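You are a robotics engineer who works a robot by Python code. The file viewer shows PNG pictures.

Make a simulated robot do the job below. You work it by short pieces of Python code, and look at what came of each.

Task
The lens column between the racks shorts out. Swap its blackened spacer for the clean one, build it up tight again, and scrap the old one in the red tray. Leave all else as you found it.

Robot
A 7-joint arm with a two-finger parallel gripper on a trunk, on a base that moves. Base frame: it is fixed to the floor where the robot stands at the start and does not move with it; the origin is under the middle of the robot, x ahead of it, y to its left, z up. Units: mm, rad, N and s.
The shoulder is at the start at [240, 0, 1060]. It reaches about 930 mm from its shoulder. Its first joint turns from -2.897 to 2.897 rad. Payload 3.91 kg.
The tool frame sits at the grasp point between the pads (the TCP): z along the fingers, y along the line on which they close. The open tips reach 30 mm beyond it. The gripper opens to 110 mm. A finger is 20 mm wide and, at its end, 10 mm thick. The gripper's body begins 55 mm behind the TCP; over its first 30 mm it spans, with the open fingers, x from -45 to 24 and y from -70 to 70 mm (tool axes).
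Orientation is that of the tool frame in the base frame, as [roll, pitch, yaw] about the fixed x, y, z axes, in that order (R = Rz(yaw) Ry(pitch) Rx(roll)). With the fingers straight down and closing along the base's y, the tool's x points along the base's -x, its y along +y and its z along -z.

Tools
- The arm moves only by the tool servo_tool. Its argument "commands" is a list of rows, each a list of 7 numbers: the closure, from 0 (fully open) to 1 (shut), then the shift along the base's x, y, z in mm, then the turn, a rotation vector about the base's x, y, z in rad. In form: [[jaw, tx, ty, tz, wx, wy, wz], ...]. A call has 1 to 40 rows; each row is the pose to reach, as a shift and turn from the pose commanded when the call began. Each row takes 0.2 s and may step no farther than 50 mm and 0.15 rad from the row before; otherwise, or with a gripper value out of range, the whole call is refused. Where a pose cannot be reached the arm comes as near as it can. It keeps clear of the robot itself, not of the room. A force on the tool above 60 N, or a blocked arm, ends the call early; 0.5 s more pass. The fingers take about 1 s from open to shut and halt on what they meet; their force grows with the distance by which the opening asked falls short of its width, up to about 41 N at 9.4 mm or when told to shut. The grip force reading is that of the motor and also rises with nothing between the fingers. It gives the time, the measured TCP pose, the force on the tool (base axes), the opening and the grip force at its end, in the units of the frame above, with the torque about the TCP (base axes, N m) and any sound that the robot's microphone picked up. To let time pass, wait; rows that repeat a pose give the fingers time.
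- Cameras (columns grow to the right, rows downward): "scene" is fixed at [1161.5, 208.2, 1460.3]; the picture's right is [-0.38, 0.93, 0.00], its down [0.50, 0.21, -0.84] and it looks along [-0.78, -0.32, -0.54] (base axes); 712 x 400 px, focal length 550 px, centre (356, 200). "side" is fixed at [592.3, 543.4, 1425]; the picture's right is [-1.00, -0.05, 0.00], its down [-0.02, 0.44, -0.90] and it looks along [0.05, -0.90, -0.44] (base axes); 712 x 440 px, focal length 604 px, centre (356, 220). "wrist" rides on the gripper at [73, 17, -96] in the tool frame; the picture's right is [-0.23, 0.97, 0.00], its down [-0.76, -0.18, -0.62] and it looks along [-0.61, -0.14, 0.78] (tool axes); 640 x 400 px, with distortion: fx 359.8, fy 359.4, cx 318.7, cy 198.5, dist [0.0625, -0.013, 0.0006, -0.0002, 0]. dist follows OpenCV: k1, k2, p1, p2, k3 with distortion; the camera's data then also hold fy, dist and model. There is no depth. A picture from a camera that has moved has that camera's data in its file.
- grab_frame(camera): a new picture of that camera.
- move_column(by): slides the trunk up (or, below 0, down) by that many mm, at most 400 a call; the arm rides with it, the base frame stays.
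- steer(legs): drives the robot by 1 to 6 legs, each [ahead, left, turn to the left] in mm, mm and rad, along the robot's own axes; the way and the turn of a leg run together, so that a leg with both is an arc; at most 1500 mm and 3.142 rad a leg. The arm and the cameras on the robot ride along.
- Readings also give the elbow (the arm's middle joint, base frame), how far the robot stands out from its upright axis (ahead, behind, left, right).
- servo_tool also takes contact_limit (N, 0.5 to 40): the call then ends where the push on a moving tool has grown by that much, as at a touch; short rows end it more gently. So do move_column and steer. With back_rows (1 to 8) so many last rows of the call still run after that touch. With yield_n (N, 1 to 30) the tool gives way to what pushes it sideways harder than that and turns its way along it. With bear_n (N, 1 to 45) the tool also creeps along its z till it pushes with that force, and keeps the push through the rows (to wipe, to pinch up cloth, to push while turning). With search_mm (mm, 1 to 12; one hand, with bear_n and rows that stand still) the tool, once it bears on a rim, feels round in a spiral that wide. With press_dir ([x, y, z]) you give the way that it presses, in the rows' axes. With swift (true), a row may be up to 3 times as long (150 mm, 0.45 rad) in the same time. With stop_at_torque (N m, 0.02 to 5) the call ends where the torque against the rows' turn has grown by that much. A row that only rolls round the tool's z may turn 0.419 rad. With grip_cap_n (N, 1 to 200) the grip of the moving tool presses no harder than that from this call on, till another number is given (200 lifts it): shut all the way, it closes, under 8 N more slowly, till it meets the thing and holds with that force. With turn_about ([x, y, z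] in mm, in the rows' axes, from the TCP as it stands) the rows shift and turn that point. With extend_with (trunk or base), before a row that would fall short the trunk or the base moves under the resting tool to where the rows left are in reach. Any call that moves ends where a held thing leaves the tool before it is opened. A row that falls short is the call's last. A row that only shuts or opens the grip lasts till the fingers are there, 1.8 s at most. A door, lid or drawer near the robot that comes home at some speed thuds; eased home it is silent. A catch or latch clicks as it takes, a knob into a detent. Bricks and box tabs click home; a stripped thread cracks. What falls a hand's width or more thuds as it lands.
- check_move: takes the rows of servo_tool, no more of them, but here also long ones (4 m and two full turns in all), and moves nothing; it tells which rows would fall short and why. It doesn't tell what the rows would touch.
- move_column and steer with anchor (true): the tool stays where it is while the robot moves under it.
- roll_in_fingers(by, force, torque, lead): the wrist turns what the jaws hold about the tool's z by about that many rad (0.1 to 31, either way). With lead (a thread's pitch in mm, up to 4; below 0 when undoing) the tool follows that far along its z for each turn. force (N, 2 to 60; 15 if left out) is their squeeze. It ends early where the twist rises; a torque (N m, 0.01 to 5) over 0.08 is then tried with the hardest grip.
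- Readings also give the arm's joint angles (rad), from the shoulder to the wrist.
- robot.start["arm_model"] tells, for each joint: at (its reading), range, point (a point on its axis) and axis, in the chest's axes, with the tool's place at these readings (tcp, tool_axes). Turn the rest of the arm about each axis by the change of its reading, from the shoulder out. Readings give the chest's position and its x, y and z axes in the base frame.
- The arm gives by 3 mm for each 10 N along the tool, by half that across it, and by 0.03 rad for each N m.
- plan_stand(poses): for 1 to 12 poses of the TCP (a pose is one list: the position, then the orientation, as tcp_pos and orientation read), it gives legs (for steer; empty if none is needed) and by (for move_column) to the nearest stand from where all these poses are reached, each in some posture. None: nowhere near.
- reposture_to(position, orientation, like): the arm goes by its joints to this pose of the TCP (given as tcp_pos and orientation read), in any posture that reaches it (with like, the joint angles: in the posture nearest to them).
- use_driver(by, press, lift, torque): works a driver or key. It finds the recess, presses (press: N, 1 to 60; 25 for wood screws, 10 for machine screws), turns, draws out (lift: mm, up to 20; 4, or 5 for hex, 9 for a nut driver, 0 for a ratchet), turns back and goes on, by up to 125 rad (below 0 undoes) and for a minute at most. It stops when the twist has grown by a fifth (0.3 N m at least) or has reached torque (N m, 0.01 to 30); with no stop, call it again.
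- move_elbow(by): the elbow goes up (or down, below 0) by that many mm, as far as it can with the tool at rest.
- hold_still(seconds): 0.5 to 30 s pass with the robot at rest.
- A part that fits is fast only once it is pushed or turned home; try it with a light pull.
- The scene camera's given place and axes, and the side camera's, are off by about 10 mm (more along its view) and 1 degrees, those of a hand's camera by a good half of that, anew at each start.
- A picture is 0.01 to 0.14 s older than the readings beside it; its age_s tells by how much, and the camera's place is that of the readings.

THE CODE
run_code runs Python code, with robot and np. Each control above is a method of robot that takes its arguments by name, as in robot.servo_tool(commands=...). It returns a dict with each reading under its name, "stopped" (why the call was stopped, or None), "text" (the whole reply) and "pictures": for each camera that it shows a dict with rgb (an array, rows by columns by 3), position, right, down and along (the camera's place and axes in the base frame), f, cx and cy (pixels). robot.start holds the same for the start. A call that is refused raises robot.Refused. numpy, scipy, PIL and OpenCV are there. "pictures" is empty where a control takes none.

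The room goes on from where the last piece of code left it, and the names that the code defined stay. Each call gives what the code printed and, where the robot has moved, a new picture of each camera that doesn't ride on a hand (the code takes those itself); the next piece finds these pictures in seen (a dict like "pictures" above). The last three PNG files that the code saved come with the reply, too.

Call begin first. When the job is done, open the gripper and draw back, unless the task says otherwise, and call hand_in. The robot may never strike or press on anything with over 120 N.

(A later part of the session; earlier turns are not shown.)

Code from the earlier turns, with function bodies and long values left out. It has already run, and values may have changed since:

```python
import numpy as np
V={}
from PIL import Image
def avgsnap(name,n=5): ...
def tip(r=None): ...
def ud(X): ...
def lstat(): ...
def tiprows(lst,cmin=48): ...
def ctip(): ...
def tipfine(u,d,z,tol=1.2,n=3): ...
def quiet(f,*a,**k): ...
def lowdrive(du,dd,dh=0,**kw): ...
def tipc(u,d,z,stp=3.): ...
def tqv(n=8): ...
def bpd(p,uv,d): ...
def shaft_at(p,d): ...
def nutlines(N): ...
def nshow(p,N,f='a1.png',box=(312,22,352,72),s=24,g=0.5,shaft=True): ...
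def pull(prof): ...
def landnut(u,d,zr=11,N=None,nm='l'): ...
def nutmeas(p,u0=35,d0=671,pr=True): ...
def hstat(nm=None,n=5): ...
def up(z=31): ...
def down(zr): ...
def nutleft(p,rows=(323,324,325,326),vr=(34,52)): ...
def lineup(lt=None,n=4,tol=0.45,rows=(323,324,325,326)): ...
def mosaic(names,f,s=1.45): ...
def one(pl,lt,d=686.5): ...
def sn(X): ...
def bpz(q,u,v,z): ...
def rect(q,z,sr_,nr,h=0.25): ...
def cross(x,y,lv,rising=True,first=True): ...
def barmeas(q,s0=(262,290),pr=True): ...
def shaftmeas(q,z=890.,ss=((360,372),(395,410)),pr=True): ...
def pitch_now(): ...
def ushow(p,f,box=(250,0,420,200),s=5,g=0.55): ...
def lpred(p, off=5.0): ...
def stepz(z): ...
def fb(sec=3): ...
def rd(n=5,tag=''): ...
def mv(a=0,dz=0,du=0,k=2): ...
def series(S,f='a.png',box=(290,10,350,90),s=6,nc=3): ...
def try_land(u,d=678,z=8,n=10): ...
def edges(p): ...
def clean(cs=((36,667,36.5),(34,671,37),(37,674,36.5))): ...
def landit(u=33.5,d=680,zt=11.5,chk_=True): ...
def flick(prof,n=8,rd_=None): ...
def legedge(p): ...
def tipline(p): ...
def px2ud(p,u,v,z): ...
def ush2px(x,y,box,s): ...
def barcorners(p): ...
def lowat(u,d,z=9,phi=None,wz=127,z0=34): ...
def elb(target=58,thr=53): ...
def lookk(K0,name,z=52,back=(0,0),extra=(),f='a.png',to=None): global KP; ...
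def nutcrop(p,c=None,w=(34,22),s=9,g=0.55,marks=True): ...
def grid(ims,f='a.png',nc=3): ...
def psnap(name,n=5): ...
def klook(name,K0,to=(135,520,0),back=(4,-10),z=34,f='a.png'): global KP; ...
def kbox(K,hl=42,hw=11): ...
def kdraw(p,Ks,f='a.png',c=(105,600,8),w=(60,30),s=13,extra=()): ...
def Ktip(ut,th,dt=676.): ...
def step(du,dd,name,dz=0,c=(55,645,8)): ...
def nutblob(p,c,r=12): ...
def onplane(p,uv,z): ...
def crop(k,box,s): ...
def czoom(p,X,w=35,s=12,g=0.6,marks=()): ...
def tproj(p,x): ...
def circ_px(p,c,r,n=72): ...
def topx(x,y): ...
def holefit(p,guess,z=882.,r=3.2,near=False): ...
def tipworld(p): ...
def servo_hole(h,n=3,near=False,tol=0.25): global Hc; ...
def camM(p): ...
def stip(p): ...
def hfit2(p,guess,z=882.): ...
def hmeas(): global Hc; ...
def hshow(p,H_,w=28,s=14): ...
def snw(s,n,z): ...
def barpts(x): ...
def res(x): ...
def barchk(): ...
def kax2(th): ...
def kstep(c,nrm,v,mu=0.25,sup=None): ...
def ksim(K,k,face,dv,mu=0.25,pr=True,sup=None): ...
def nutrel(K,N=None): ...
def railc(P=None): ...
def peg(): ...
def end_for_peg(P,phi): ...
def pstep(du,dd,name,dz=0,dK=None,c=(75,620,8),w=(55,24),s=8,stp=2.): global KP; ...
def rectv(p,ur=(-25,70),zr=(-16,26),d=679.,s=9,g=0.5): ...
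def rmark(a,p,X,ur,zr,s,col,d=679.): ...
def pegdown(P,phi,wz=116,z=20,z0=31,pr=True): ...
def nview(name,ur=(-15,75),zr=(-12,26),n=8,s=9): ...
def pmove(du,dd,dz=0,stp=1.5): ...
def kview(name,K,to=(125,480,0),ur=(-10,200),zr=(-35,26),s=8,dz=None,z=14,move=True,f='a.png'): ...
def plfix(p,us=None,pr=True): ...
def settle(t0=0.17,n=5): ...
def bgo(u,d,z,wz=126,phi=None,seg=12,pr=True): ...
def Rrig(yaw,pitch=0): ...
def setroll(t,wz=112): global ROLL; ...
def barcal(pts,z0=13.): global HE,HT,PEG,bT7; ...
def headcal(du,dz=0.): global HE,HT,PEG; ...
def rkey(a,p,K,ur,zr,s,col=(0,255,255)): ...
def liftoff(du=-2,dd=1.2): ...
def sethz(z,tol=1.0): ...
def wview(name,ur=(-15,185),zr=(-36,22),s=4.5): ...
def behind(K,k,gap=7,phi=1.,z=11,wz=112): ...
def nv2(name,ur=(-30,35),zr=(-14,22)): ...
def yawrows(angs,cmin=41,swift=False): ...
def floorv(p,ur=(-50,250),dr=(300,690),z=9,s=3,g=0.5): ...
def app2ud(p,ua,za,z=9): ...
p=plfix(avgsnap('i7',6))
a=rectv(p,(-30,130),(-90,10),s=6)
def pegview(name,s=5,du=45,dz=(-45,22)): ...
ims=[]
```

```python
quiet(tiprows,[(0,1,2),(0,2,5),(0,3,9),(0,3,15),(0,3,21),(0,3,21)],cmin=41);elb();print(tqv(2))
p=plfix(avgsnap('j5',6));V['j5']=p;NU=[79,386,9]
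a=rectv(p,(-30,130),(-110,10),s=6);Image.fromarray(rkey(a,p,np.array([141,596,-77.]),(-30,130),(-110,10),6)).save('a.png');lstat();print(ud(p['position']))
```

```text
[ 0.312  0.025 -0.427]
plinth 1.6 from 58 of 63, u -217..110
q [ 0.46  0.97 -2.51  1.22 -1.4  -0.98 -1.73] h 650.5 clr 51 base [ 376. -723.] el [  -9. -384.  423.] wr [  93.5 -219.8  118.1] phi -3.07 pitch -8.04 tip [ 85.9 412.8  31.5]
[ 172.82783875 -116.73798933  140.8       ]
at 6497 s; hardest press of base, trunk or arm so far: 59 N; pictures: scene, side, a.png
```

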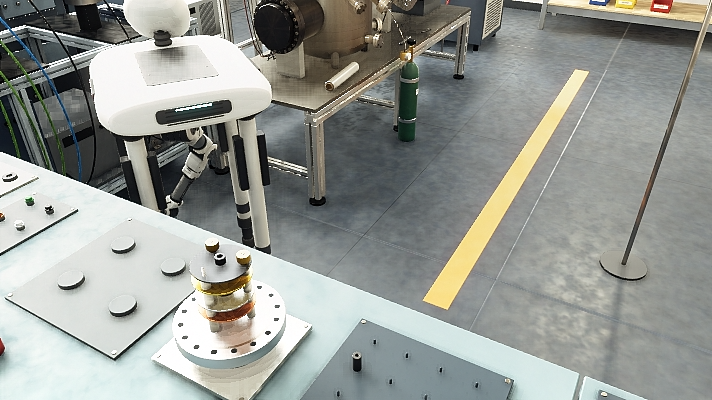

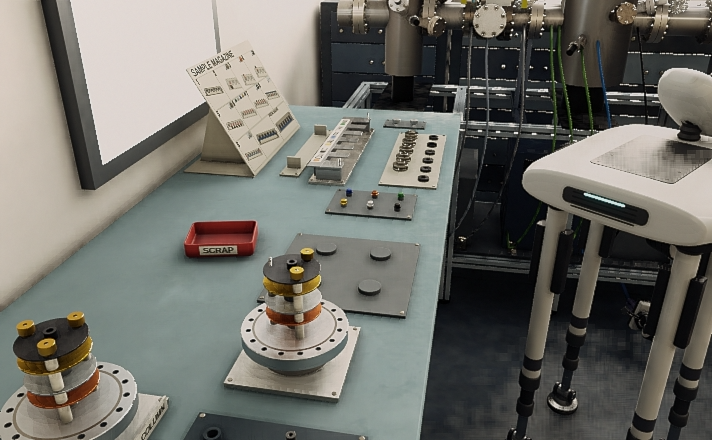

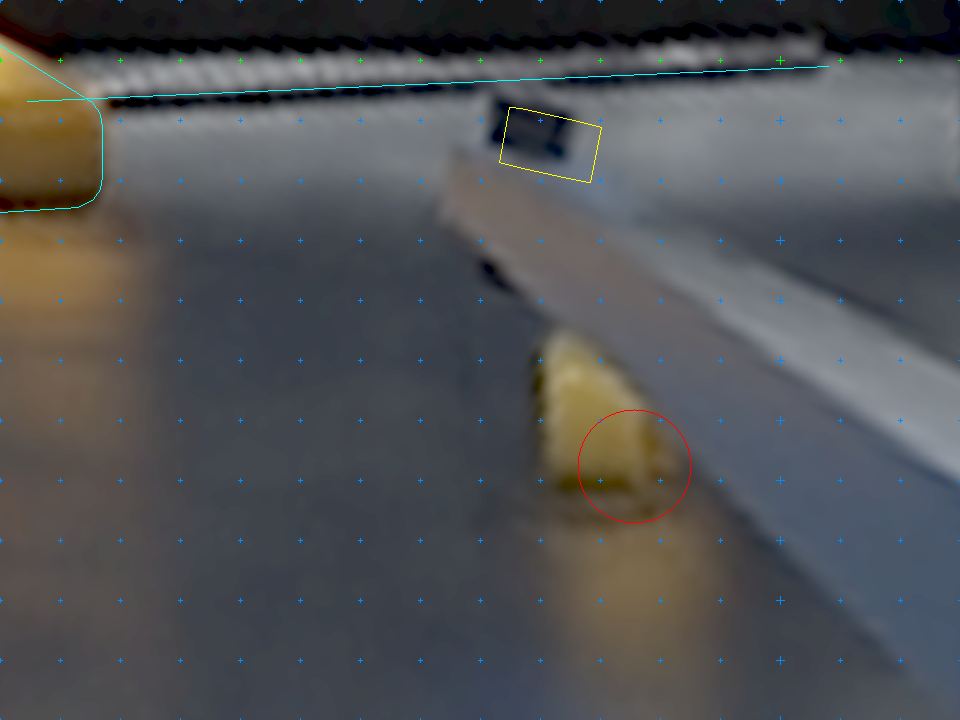

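```python
bgo(125,440,45,120,0,seg=15);elb(58,56)
lowdrive(0,105,contact_limit=15);elb()
KP=np.array([140,596,-77.]);NU=[80,405,9]
p=kview('k1',KP,to=(135,500,0),ur=(-20,200),z=24)
lstat()
```

```text
min clr 46
q [ 0.4   0.96 -2.46  1.17 -1.44 -0.95 -1.7 ] h 650.0 clr 52 base [ 376. -723.] el [   1. -369.  422.] wr [ 100.  -196.5  119.5] phi -0.39 pitch -7.05 tip [121.9 437.1  43.8]
after drive clr 57
q [ 0.38  0.97 -2.47  1.16 -1.43 -0.96 -1.68] h 650.8 clr 54 base [ 378. -617.] el [   3. -259.  424.] wr [100.7 -86.4 120. ] phi 0.03 pitch -6.95 tip [127.2 547.1  45.3]
plinth 2.1 from 59 of 66, u -37..206
q [ 0.45  1.   -2.56  1.29 -1.38 -1.   -1.76] h 651.3 clr 57 base [ 378. -617.] el [ -14. -275.  431.] wr [ 107.5 -130.2  123. ] phi 0.11 pitch -9.20 tip [135.  499.9  23.6]
at 6512 s; hardest press of base, trunk or arm so far: 59 N; pictures: scene, side, a.png
```

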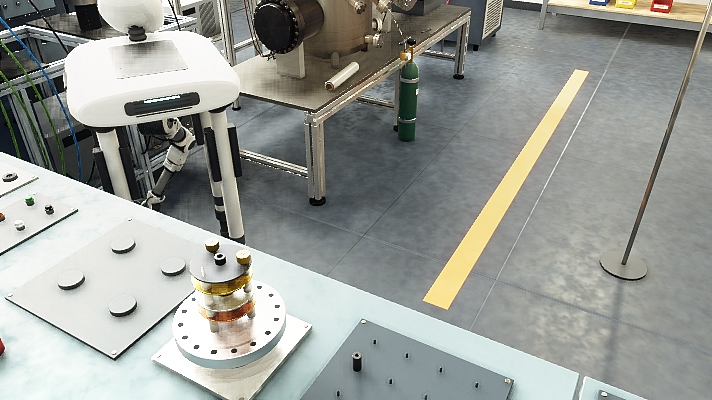

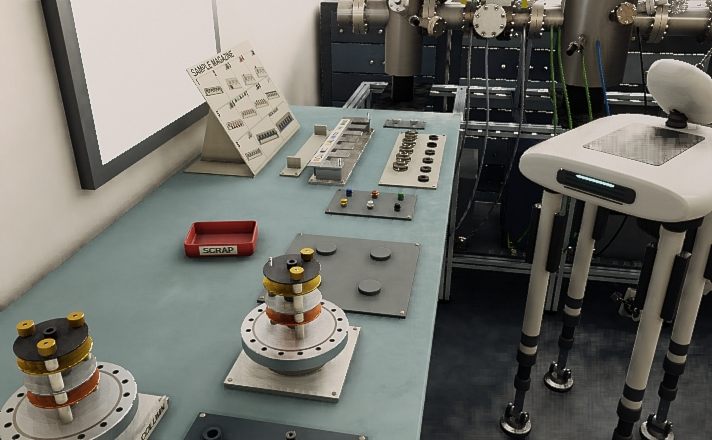

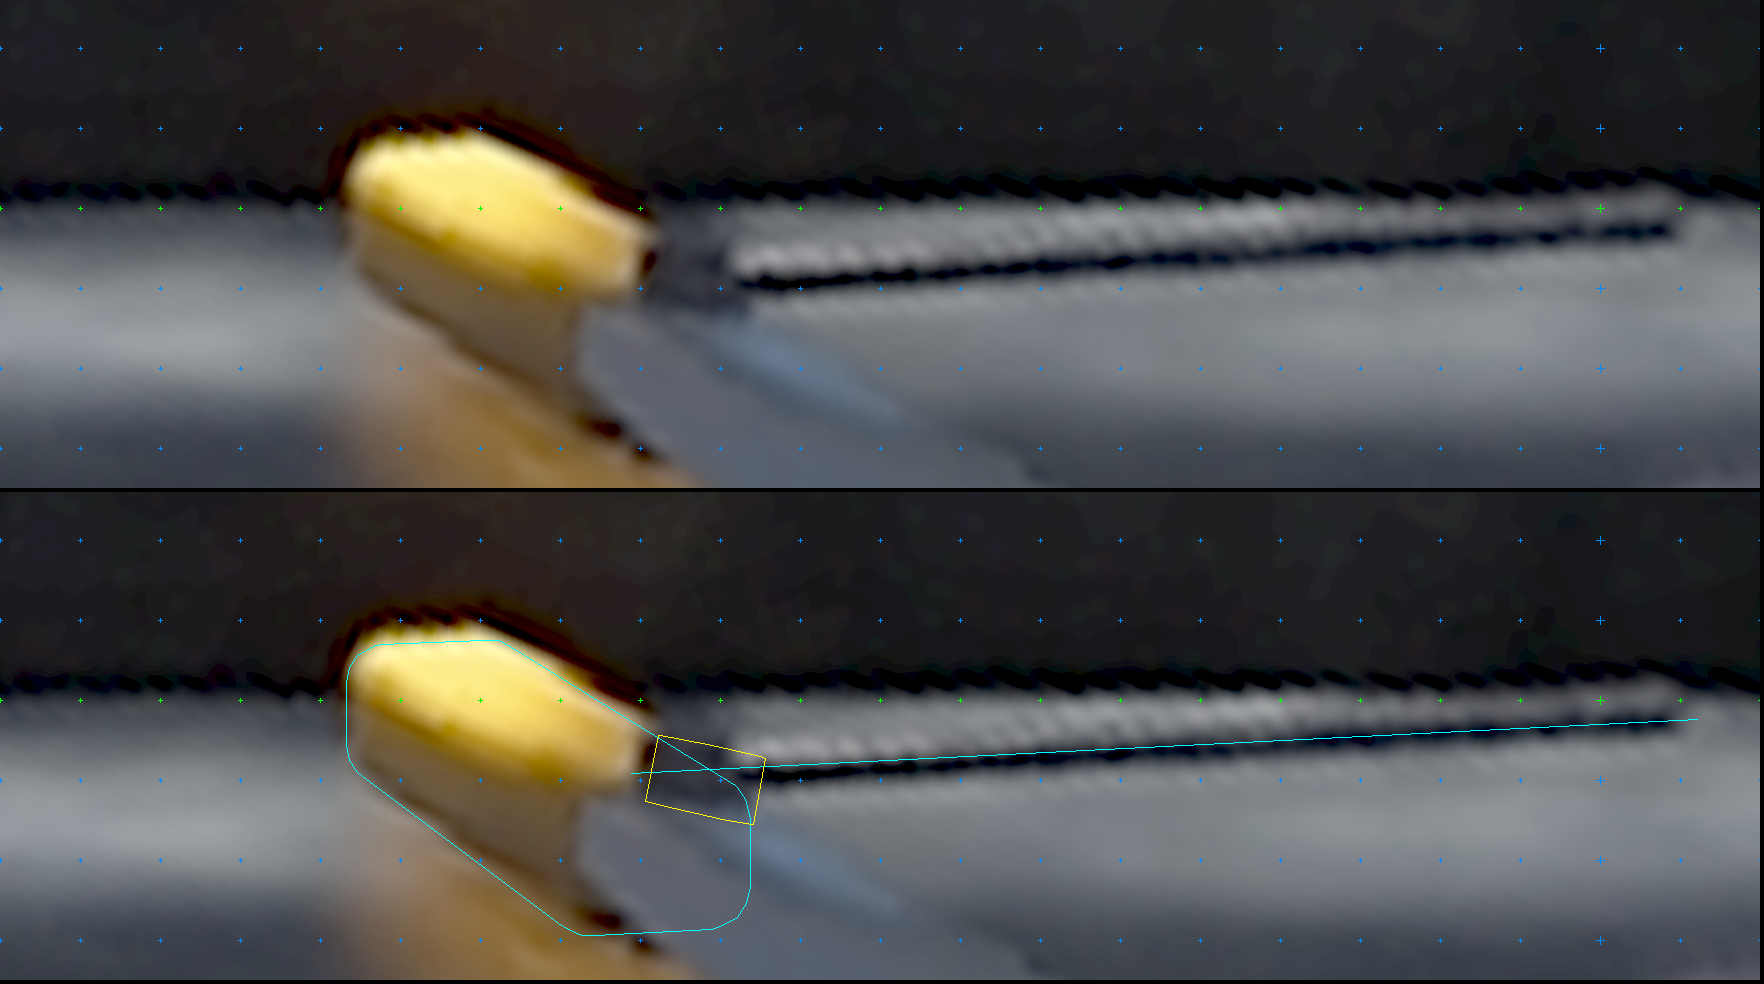

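```python
headcal(1.8)
def pressat(u,d,phi,wz=116,tq=-0.35,z0=24):
    c=ctip()
    if c[2]<29: quiet(tipc,c[0],c[1],32)
    elb();quiet(bgo,u,d,32,wz,phi,seg=15,pr=False);elb();quiet(tipfine,u,d,z0,1.5,2);elb()
    for i in range(14):
        quiet(tiprows,[(0,0,-0.8),(0,0,-1.6),(0,0,-1.6)],cmin=41);t=tqv(1)
        if t[0]<tq: break
    print('pressed',ud(tip()).round(1),ctip().round(1),t)
KP=np.array([140,598,-77.]);pressat(139,587,0)
ims=[wview('k2',ur=(-15,185),zr=(-46,12))]
for i in range(3):
    pmove(0,-14,0,3);ims.append(wview('k3%d'%i,ur=(-15,185),zr=(-46,12)))
grid(ims,nc=2,f='a.png');lstat()
```

```text
pressed [139.7 587.2  16.3] [139.  587.    9.6] [-0.559  0.05   0.381]
peg [139.1 561.8  19.1] [-0.5    0.005 -0.223] clr 47 rail 82
peg [140.9 548.2  17.3] [-0.407  0.015 -0.399] clr 47 rail 94
peg [139.5 534.3  14.1] [ 0.292 -0.01   0.094] clr 47 rail 104
q [ 0.32  0.98 -2.5   1.14 -1.34 -0.96 -1.68] h 649.0 clr 54 base [ 378. -617.] el [  12. -244.  424.] wr [110.2 -83.7 115.3] phi 0.09 pitch -9.64 tip [139.3 545.7  11.4]
at 6550 s; hardest press of base, trunk or arm so far: 59 N; pictures: scene, side, a.png
```

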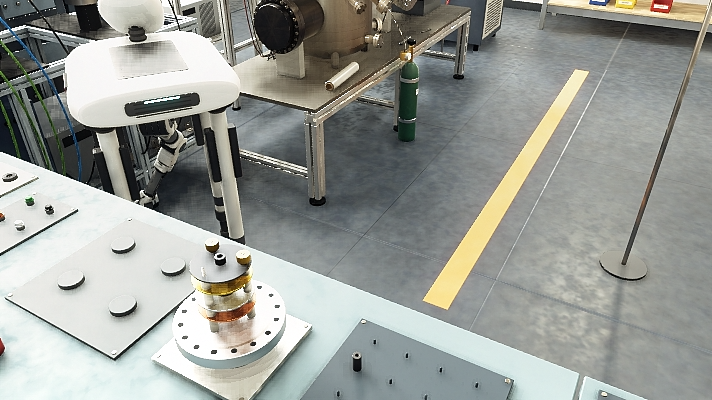

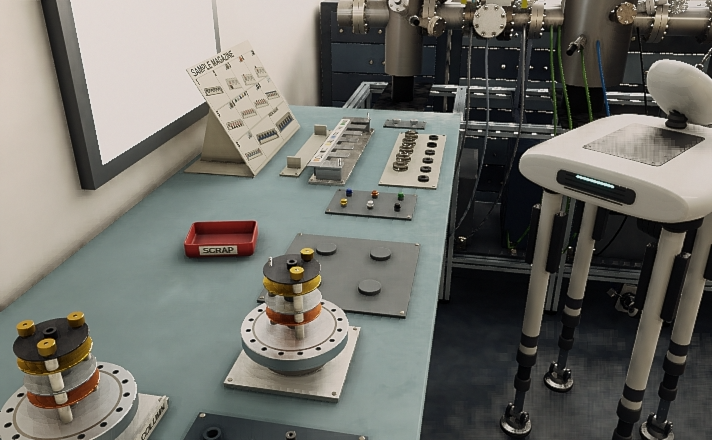

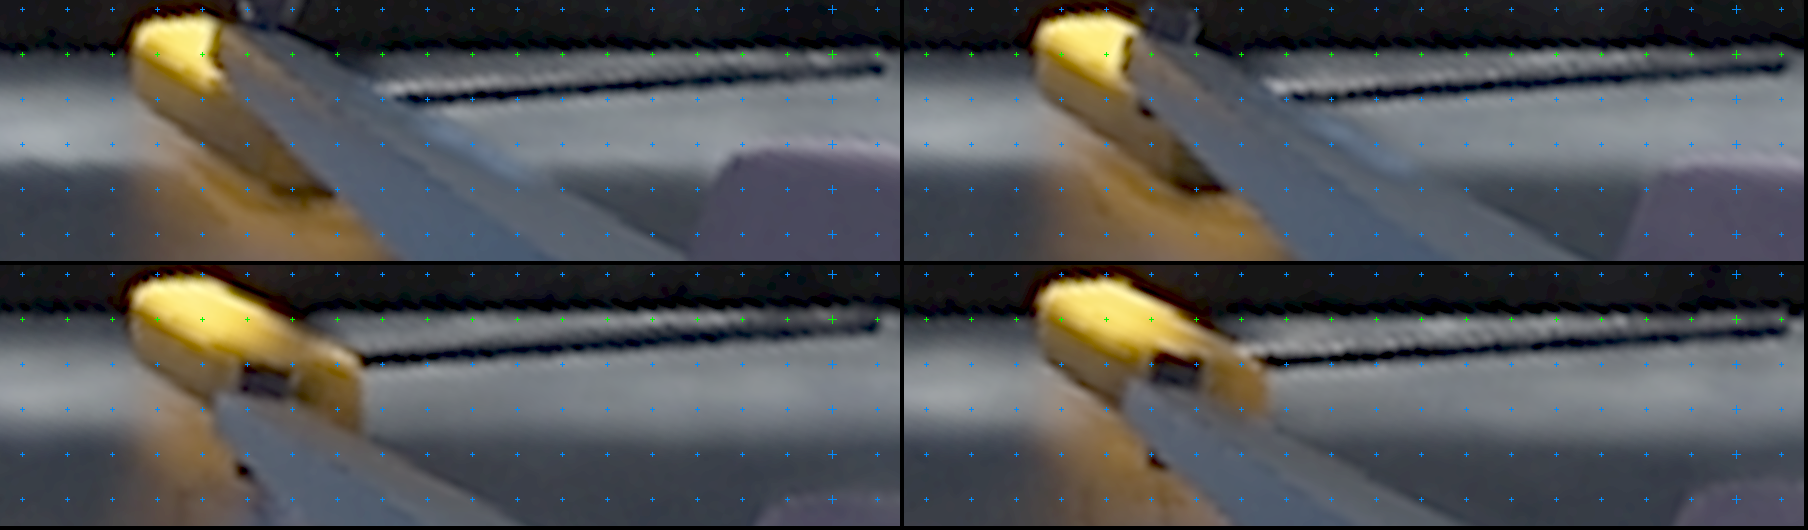

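```python
def lowat(u,d,phi,z=11,wz=114,z0=31):
    c=ctip()
    if c[2]<z0-2: quiet(tipc,c[0],c[1],z0)
    elb();quiet(bgo,u,d,z0,wz,phi,seg=15,pr=False);elb();quiet(tipfine,u,d,z0-4,1.5,1)
    dz=z-ud(tip())[2];quiet(tiprows,[(0,0,dz*(i+1)/6) for i in range(6)]+[(0,0,dz)]*2,cmin=41);elb();sethz(z,1.2);elb();print('end',ud(tip()).round(1))
lowat(104,578,-1)
for i in range(4): pmove(10.5,0,0,2)
KP=np.array([158,598,-105.])
pmove(-6,0,0,2)
p=kview('k4',KP,to=(135,490,0),ur=(-20,200),zr=(-45,20),z=16)
```

```text
end z 10.8 [ 0.28  -0.04   0.382] peg [105.5 566.4  12.6]
end [105.4 578.   10.5]
peg [113.8 566.7  14.9] [ 0.283 -0.02  -0.143] clr 46 rail 79
peg [125.1 566.   14.6] [ 0.314 -0.055  0.028] clr 47 rail 80
peg [134.  566.1  14.4] [ 0.269 -0.06  -0.076] clr 46 rail 79
peg [143.6 567.5  15.2] [ 0.29  -0.055  0.255] clr 46 rail 78
peg [140.  567.2  13.3] [ 0.288  0.015 -0.26 ] clr 48 rail 77
plinth 2.2 from 69 of 70, u -121..197
at 6595 s; hardest press of base, trunk or arm so far: 59 N; pictures: scene, side, a.png
```

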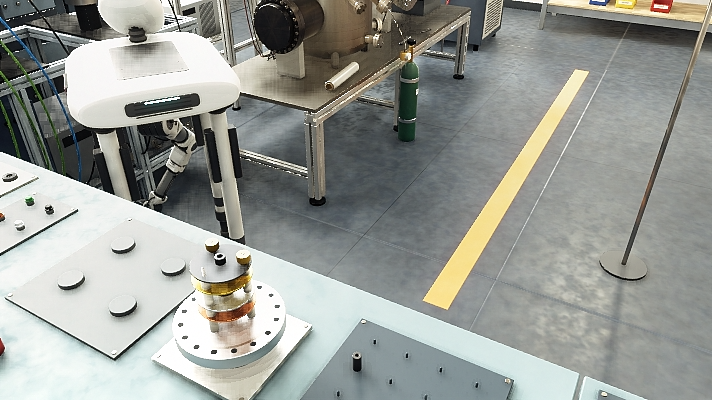

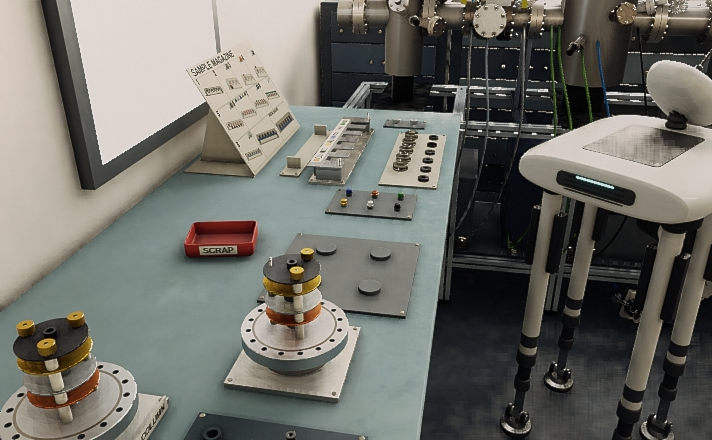

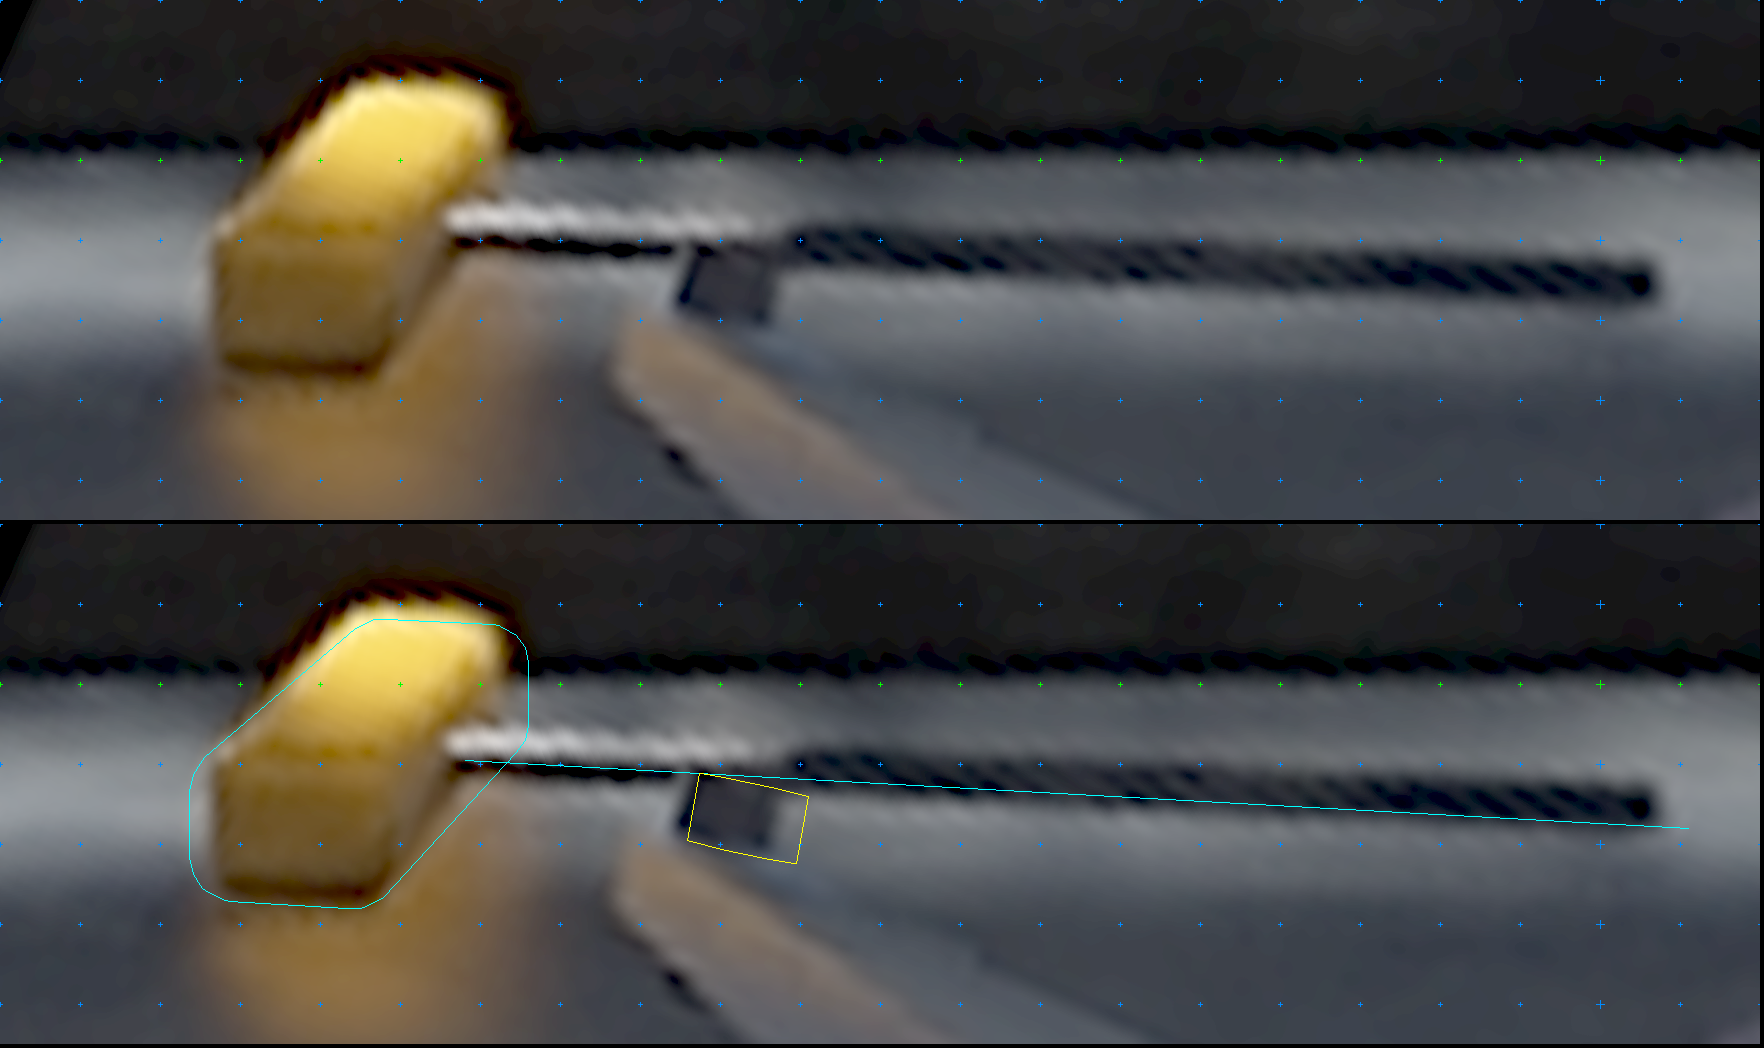

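```python
headcal(1.5);KP=np.array([158.5,604,-102.])
pegdown(np.array([122.,606.5]),0,wz=111,z=17);sethz(14.0,1.0);elb()
ims=[rkey(wview('k5',ur=(-15,185),zr=(-40,18)),V['k5'],KP,(-15,185),(-40,18),4.5)]
for i in range(3):
    pmove(4+i,-9,0,2);ims.append(wview('k6%d'%i,ur=(-15,185),zr=(-40,18)))
grid(ims,nc=2,f='a.png');lstat()
```

```text
peg [120.4 608.6  19.4] wanted [122.  606.5] end z 17.5 [ 0.311 -0.005  0.029] clr 45 rail 48
end z 14.6 [0.319 0.02  0.036] peg [123.  609.   16.8]
peg [126.3 601.1  16.5] [ 0.259  0.    -0.067] clr 48 rail 52
peg [131.4 590.9  16.1] [ 0.279 -0.01   0.2  ] clr 47 rail 59
peg [136.  582.3  15.4] [ 0.243 -0.055  0.498] clr 48 rail 66
q [ 0.18  0.96 -2.44  0.95 -1.33 -0.92 -1.56] h 648.4 clr 53 base [ 378. -617.] el [  43. -217.  420.] wr [107.1 -36.3 111. ] phi 0.03 pitch -9.09 tip [137.  594.1  13.5]
at 6632 s; hardest press of base, trunk or arm so far: 59 N; pictures: scene, side, a.png
```

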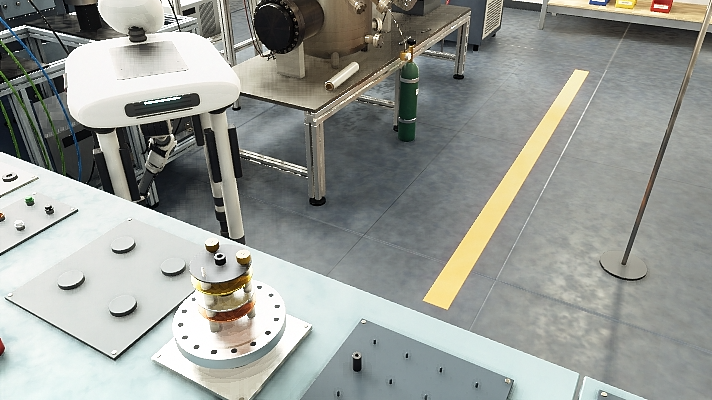

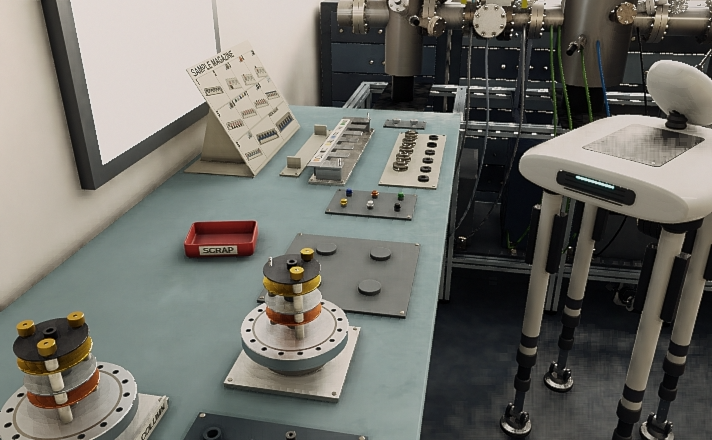

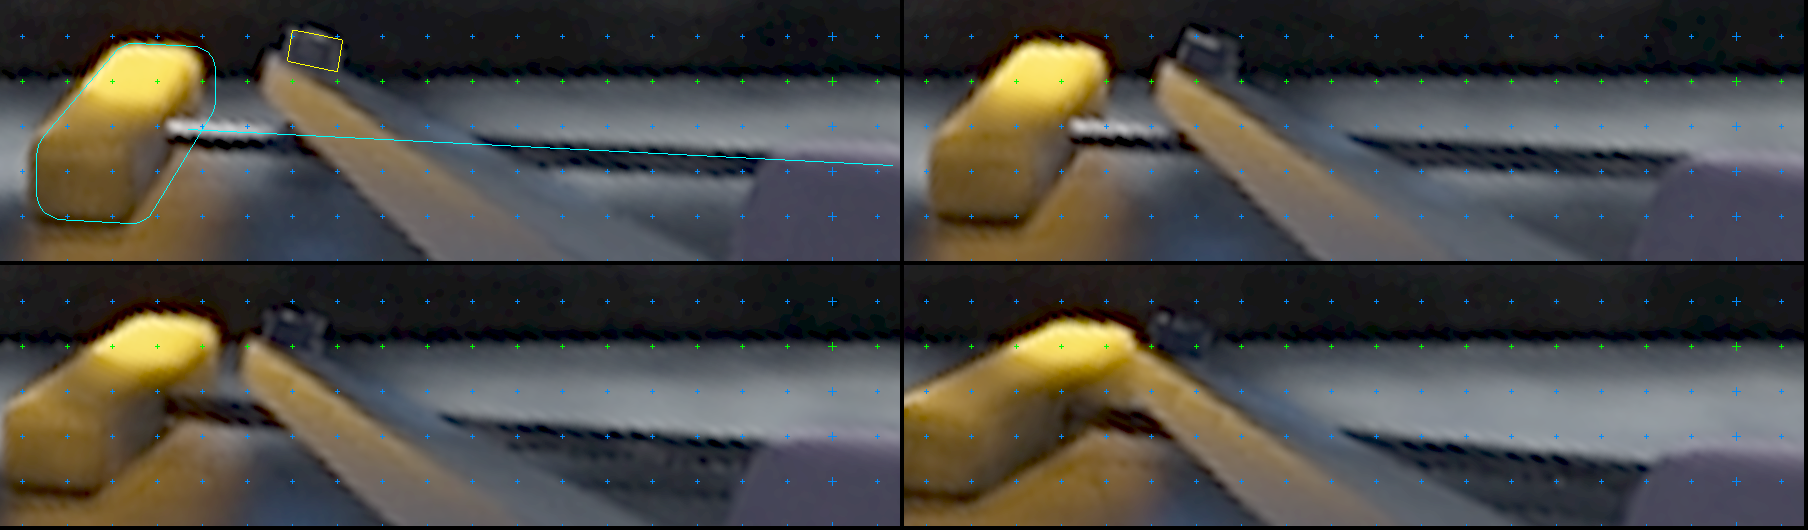

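```python
for i in range(2): pmove(9,-9.5,0,2)
liftoff(-2,2)
KP=np.array([178,572,-130.])
bgo(175,520,34,120,1,seg=15,pr=False);bgo(170,480,30,122,1,seg=15)
p=plfix(avgsnap('k7',8));V['k7']=p;ur=(20,240);zr=(-60,10)
a=rectv(p,ur,zr,s=7);grid([a,rkey(a.copy(),p,KP,ur,zr,7)],nc=1)
```

```text
peg [142.2 573.7  19.2] [ 0.261 -0.065  0.387] clr 46 rail 73
peg [152.7 563.8  17. ] [ 0.269 -0.065  0.84 ] clr 48 rail 82
min clr 47
q [ 0.52  0.97 -2.56  1.37 -1.42 -1.   -1.84] h 647.1 clr 47 base [ 378. -617.] el [ -18. -294.  420.] wr [ 127.9 -151.   121.3] phi 1.07 pitch -8.13 tip [169.2 480.4  34.3]
plinth 3.0 from 70 of 70, u -40..245
at 6654 s; hardest press of base, trunk or arm so far: 59 N; pictures: scene, side, a.png
```

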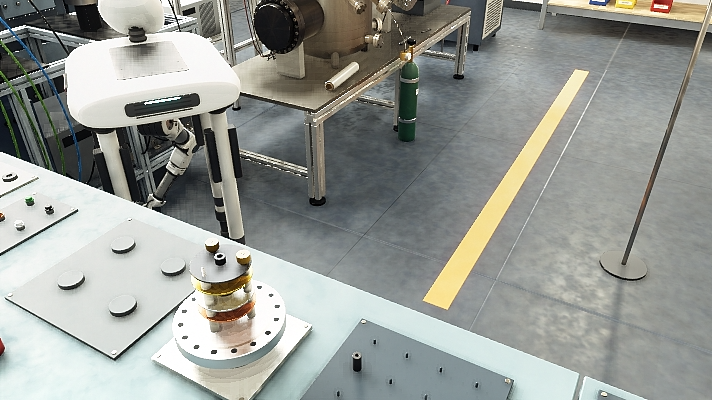

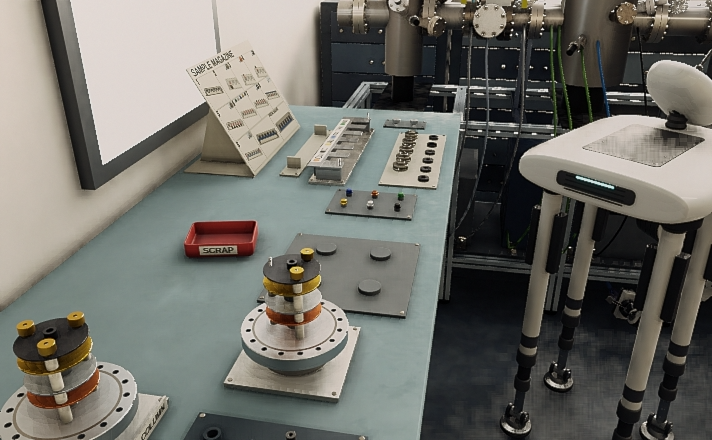

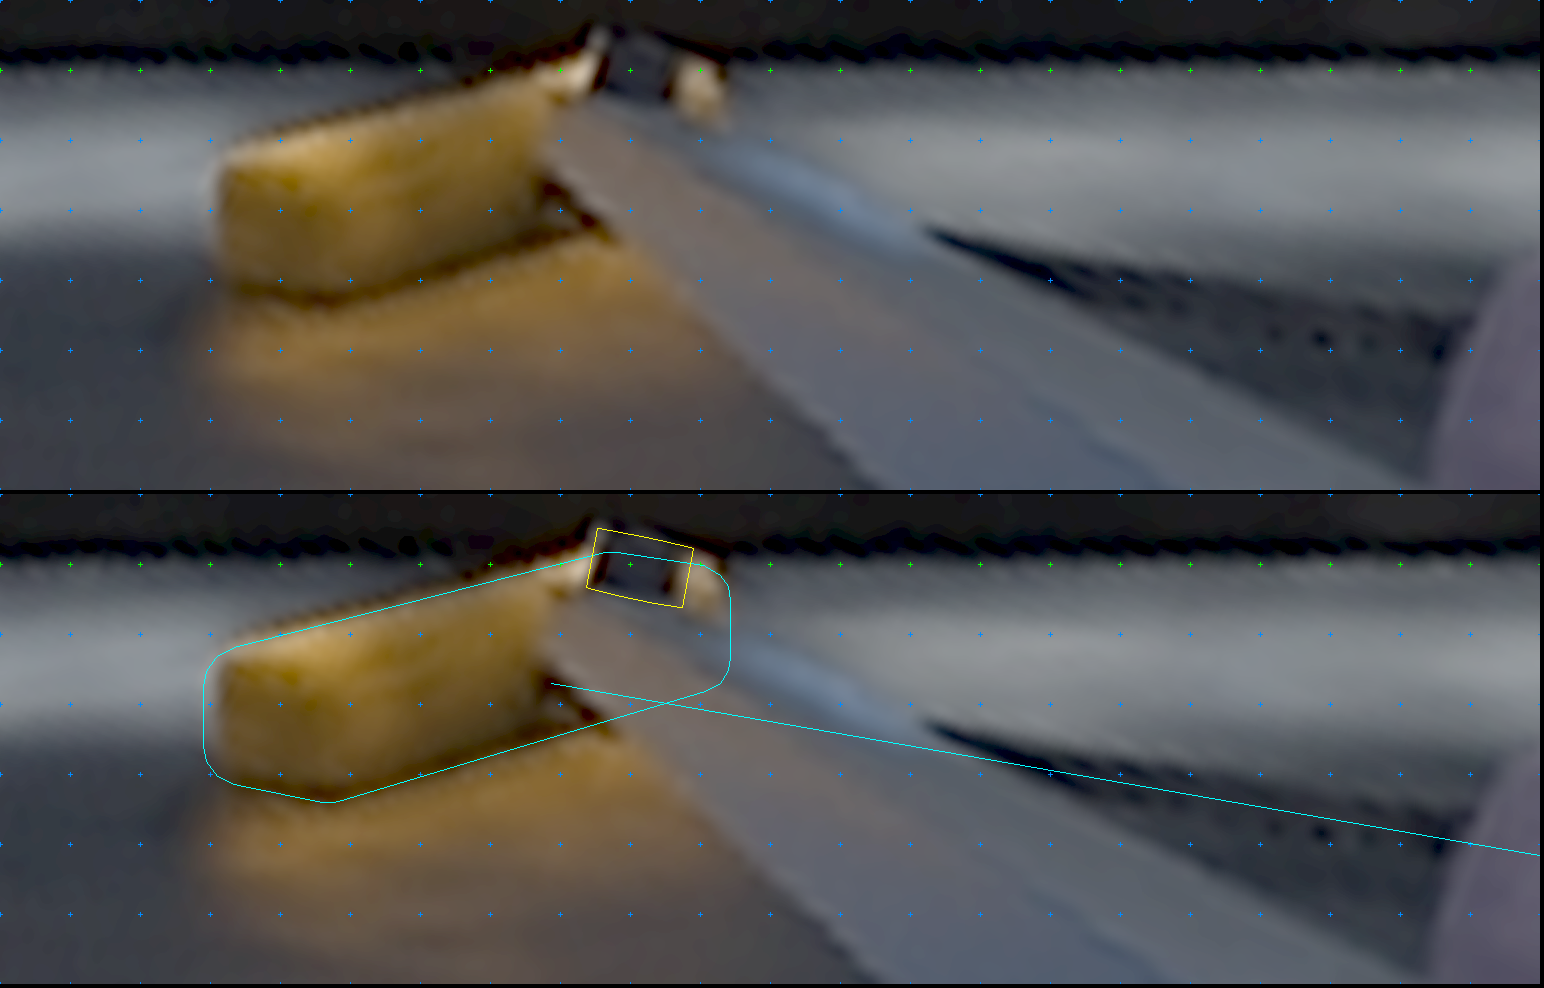

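```python
KP=np.array([177.5,575,-127.])
for k in(0,-3,-6):
    for dv in[(-45,-38),(-90,-70),(-130,-85)]:
        print(k,dv,end=' ');ksim(KP,k,-1,dv,mu=0.35)
```

```text
0 (-45, -38) H [131.6 538.3] th -118.6 tip [  7.9 470.7] k 0.4
0 (-90, -70) H [ 86.6 506.4] th -118.2 tip [-37.7 439.8] k 0.5
0 (-130, -85) H [ 85.3 489. ] th -190.9 tip [111.9 350.5] k 24.3
-3 (-45, -38) H [131.9 549. ] th -84.2 tip [ -8.4 563.3] k -4.6
-3 (-90, -70) H [106.2 547.3] th -58.0 tip [-13.3 622.1] k -33.8
-3 (-130, -85) H [ 72.7 534.9] th -51.8 tip [-38.1 622.1] k -38.1
-6 (-45, -38) H [137.6 559.2] th -74.7 tip [  1.6 596.3] k -15.3
-6 (-90, -70) H [121.6 561.4] th -54.9 tip [  6.2 642.4] k -54.3
-6 (-130, -85) H [106.9 561. ] th -46.1 tip [  5.3 658.7] k -79.5
at 6654 s; hardest press of base, trunk or arm so far: 59 N; pictures: none, as the robot has not moved
```

```python
def rot2(v,a): t=np.radians(a);return np.array([v[0]*np.cos(t)+v[1]*np.sin(t),-v[0]*np.sin(t)+v[1]*np.cos(t)])  # turns as theta does
def pivK(K,k,dth):
    s,n=kax2(K[2]);C=K[:2]-np.sign(k)*38*n+3*s;return C,np.r_[C+rot2(K[:2]-C,dth),K[2]+dth]
def pegz(z=20.2):
    e=z-ud(tip())[2]
    if abs(e)>1.3: quiet(tiprows,[(0,0,0.4*e),(0,0,0.75*e),(0,0,0.75*e)],cmin=41)
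def pegpath(pts,z=20.2,seg=9):
    c0=ctip()[:2].copy();P0=np.array(pts[0],float)
    for a_,b_ in zip(pts[:-1],pts[1:]):
        a_,b_=np.array(a_,float),np.array(b_,float);m=int(np.ceil(np.linalg.norm(b_-a_)/seg))
        for i in range(m):
            e=c0+a_+(b_-a_)*(i+1)/m-P0-ctip()[:2];kk=max(2,int(np.ceil(np.linalg.norm(e)/2.2)));quiet(tiprows,[(*(e*(j+1)/kk),0) for j in range(kk)]+[(*e,0)]*2,cmin=41);t=tqv(1);elb();pegz(z)
            print('%.2f/%.2f'%(t[0],t[1]),end=' ')
    print('\npeg',peg().round(1))
def pivot(K,k,dth,phi,wz=113,gap=5):
    """peg on the arm at k; the face follows from the sense of the turn"""
    s,n=kax2(K[2]);face=1 if dth*k>0 else -1;C,K2=pivK(K,k,dth);P=K[:2]+k*n+face*14*s;P0=P+face*gap*s
    m=max(1,int(np.ceil(abs(dth)/12)));pts=[P0,P]+[C+rot2(P-C,dth*(i+1)/m) for i in range(m)];print('face',face,'from',P0.round(1),'to',pts[-1].round(1),'K2',K2.round(1))
    pegdown(P0,phi,wz=wz,z=22);sethz(20.2);elb();pegpath(pts);s2=kax2(K2[2])[0];liftoff(*(face*2.5*s2));elb();return K2
def kv(name,K,to,ur=None,zr=None,z=14,s=7,wz=122):
    if to is not None:
        c=ctip()
        if c[2]<29: quiet(tipc,c[0],c[1],31)
        elb();quiet(bgo,to[0],to[1],31,wz,to[2],seg=18,pr=False);elb()
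        if z<29: quiet(tipc,to[0],to[1],z);elb()
    p=plfix(avgsnap(name,6));V[name]=p;c=ud(p['position']);s_=kax2(K[2])[0];A=[]
    for X in(K[:2],K[:2]+141*s_): t=(679-c[1])/(X[1]-c[1]);A.append((c[0]+(X[0]-c[0])*t,c[2]+(8-c[2])*t))
    A=np.array(A)
    ur=(min(A[0,0]-62,A[1,0]-25),max(A[0,0]+62,A[1,0]+25)) if ur is None else ur;zr=(min(A[0,1]-26,A[1,1]-12),max(A[0,1]+22,A[1,1]+12)) if zr is None else zr;s=min(s,1750/(ur[1]-ur[0]))
    a=rectv(p,ur,zr,s=s);grid([a,rkey(a.copy(),p,K,ur,zr,s)],nc=1);print('cam',c.round(1),'ur',np.round(ur),'zr',np.round(zr),'s %.2f'%s);return p
KP=pivot(KP,22,-38,2)
p=kv('l1',KP,(125,500,-1),z=40)
```

```text
face -1 from [179.4 604. ] to [144.4 574.8] K2 [ 162.   555.6 -165. ]
peg [177.9 608.2  27.1] wanted [179.4 604. ] end z 25.2 [0.309 0.015 0.254] clr 46 rail 45
end z 19.9 [ 0.285  0.01  -0.444] peg [180.4 607.8  21.9]
0.22/0.04 0.04/0.12 0.03/0.16 0.12/0.08 0.06/0.18 0.00/0.12 0.05/0.07 0.11/0.13 0.11/0.10 
peg [143.2 578.1  21.5]
plinth -0.0 from 50 of 54, u -121..197
cam [187.6 -31.9 144.5] ur [ 65. 219.] zr [-83.   1.] s 7.00
at 6718 s; hardest press of base, trunk or arm so far: 59 N; pictures: scene, side, a.png
```

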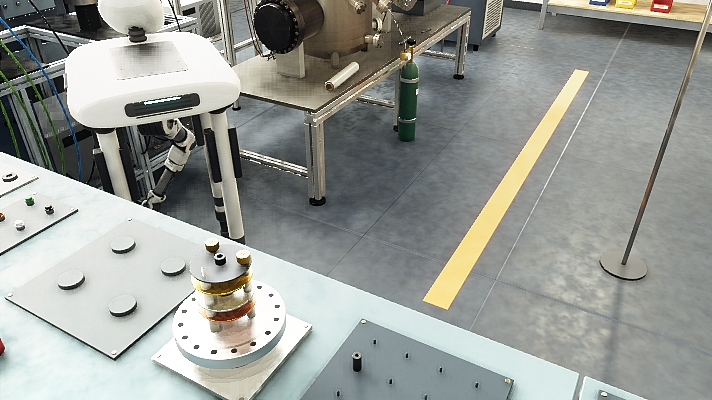

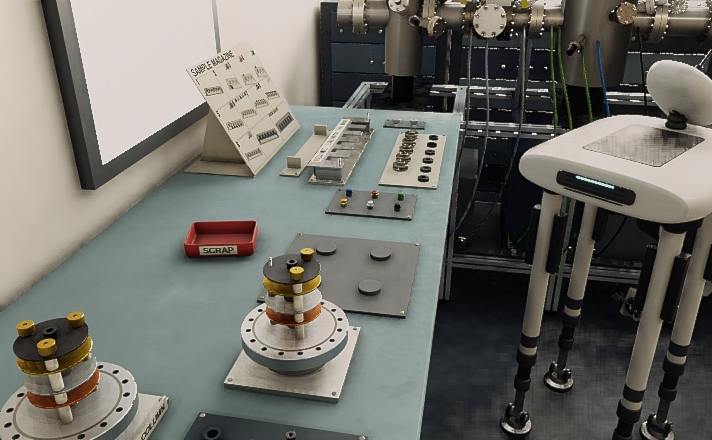

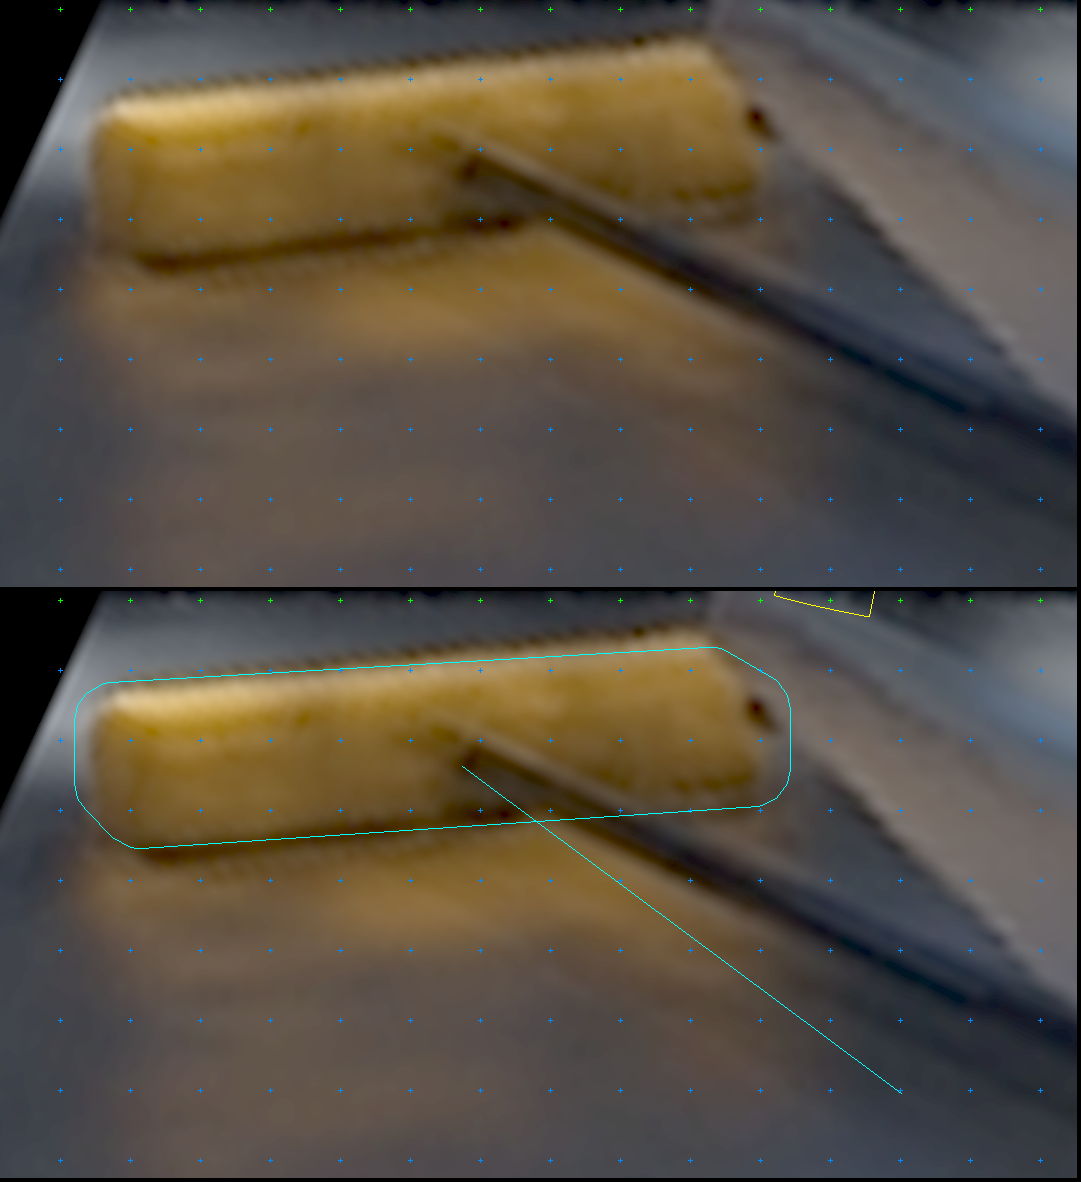

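```python
def pegpath(pts,z=20.2,seg=9):
    c0=ctip()[:2].copy();P0=np.array(pts[0],float)
    for a_,b_ in zip(pts[:-1],pts[1:]):
        a_,b_=np.array(a_,float),np.array(b_,float);m=int(np.ceil(np.linalg.norm(b_-a_)/seg))
        for i in range(m):
            e=c0+a_+(b_-a_)*(i+1)/m-P0-ctip()[:2];kk=max(2,int(np.ceil(np.linalg.norm(e)/2.2)));quiet(tiprows,[(*(e*(j+1)/kk),0) for j in range(kk)]+[(*e,0)]*2,cmin=41);t=tqv(1);zz=ud(tip())[2]
            if t[0]<0.2: z=min(max(z,zz+0.8),22.5)
            elb();pegz(z);print('%.2f/%.2f/%.1f'%(t[0],t[1],zz),end=' ')
    print('\npeg',peg().round(1))
KP=np.array([163,556,-157.])
KP=pivot(KP,-27,58,3,wz=116)
p=kv('l2',KP,(120,480,-1),z=44)
```

```text
face -1 from [195.3 562.9] to [153.8 506.5] K2 [135.8 531.  -99. ]
peg [195.5 566.8  23.4] wanted [195.3 562.9] end z 21.4 [0.291 0.005 0.253] clr 45 rail 76
end z 21.3 [ 0.319 -0.04   1.042] peg [193.8 566.6  23.2]
0.32/0.01/21.1 0.30/0.01/21.5 0.28/-0.01/21.6 0.34/0.00/22.2 0.15/0.05/18.0 0.10/0.11/20.3 0.22/0.04/19.3 0.22/0.03/22.6 0.27/0.00/24.1 0.22/0.03/19.8 0.27/-0.01/20.0 
peg [153.7 510.9  21.8]
plinth 2.1 from 58 of 66, u -130..194
cam [183.1 -50.7 143.1] ur [-85. 186.] zr [-52.  -4.] s 6.46
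at 6778 s; hardest press of base, trunk or arm so far: 59 N; pictures: scene, side, a.png
```

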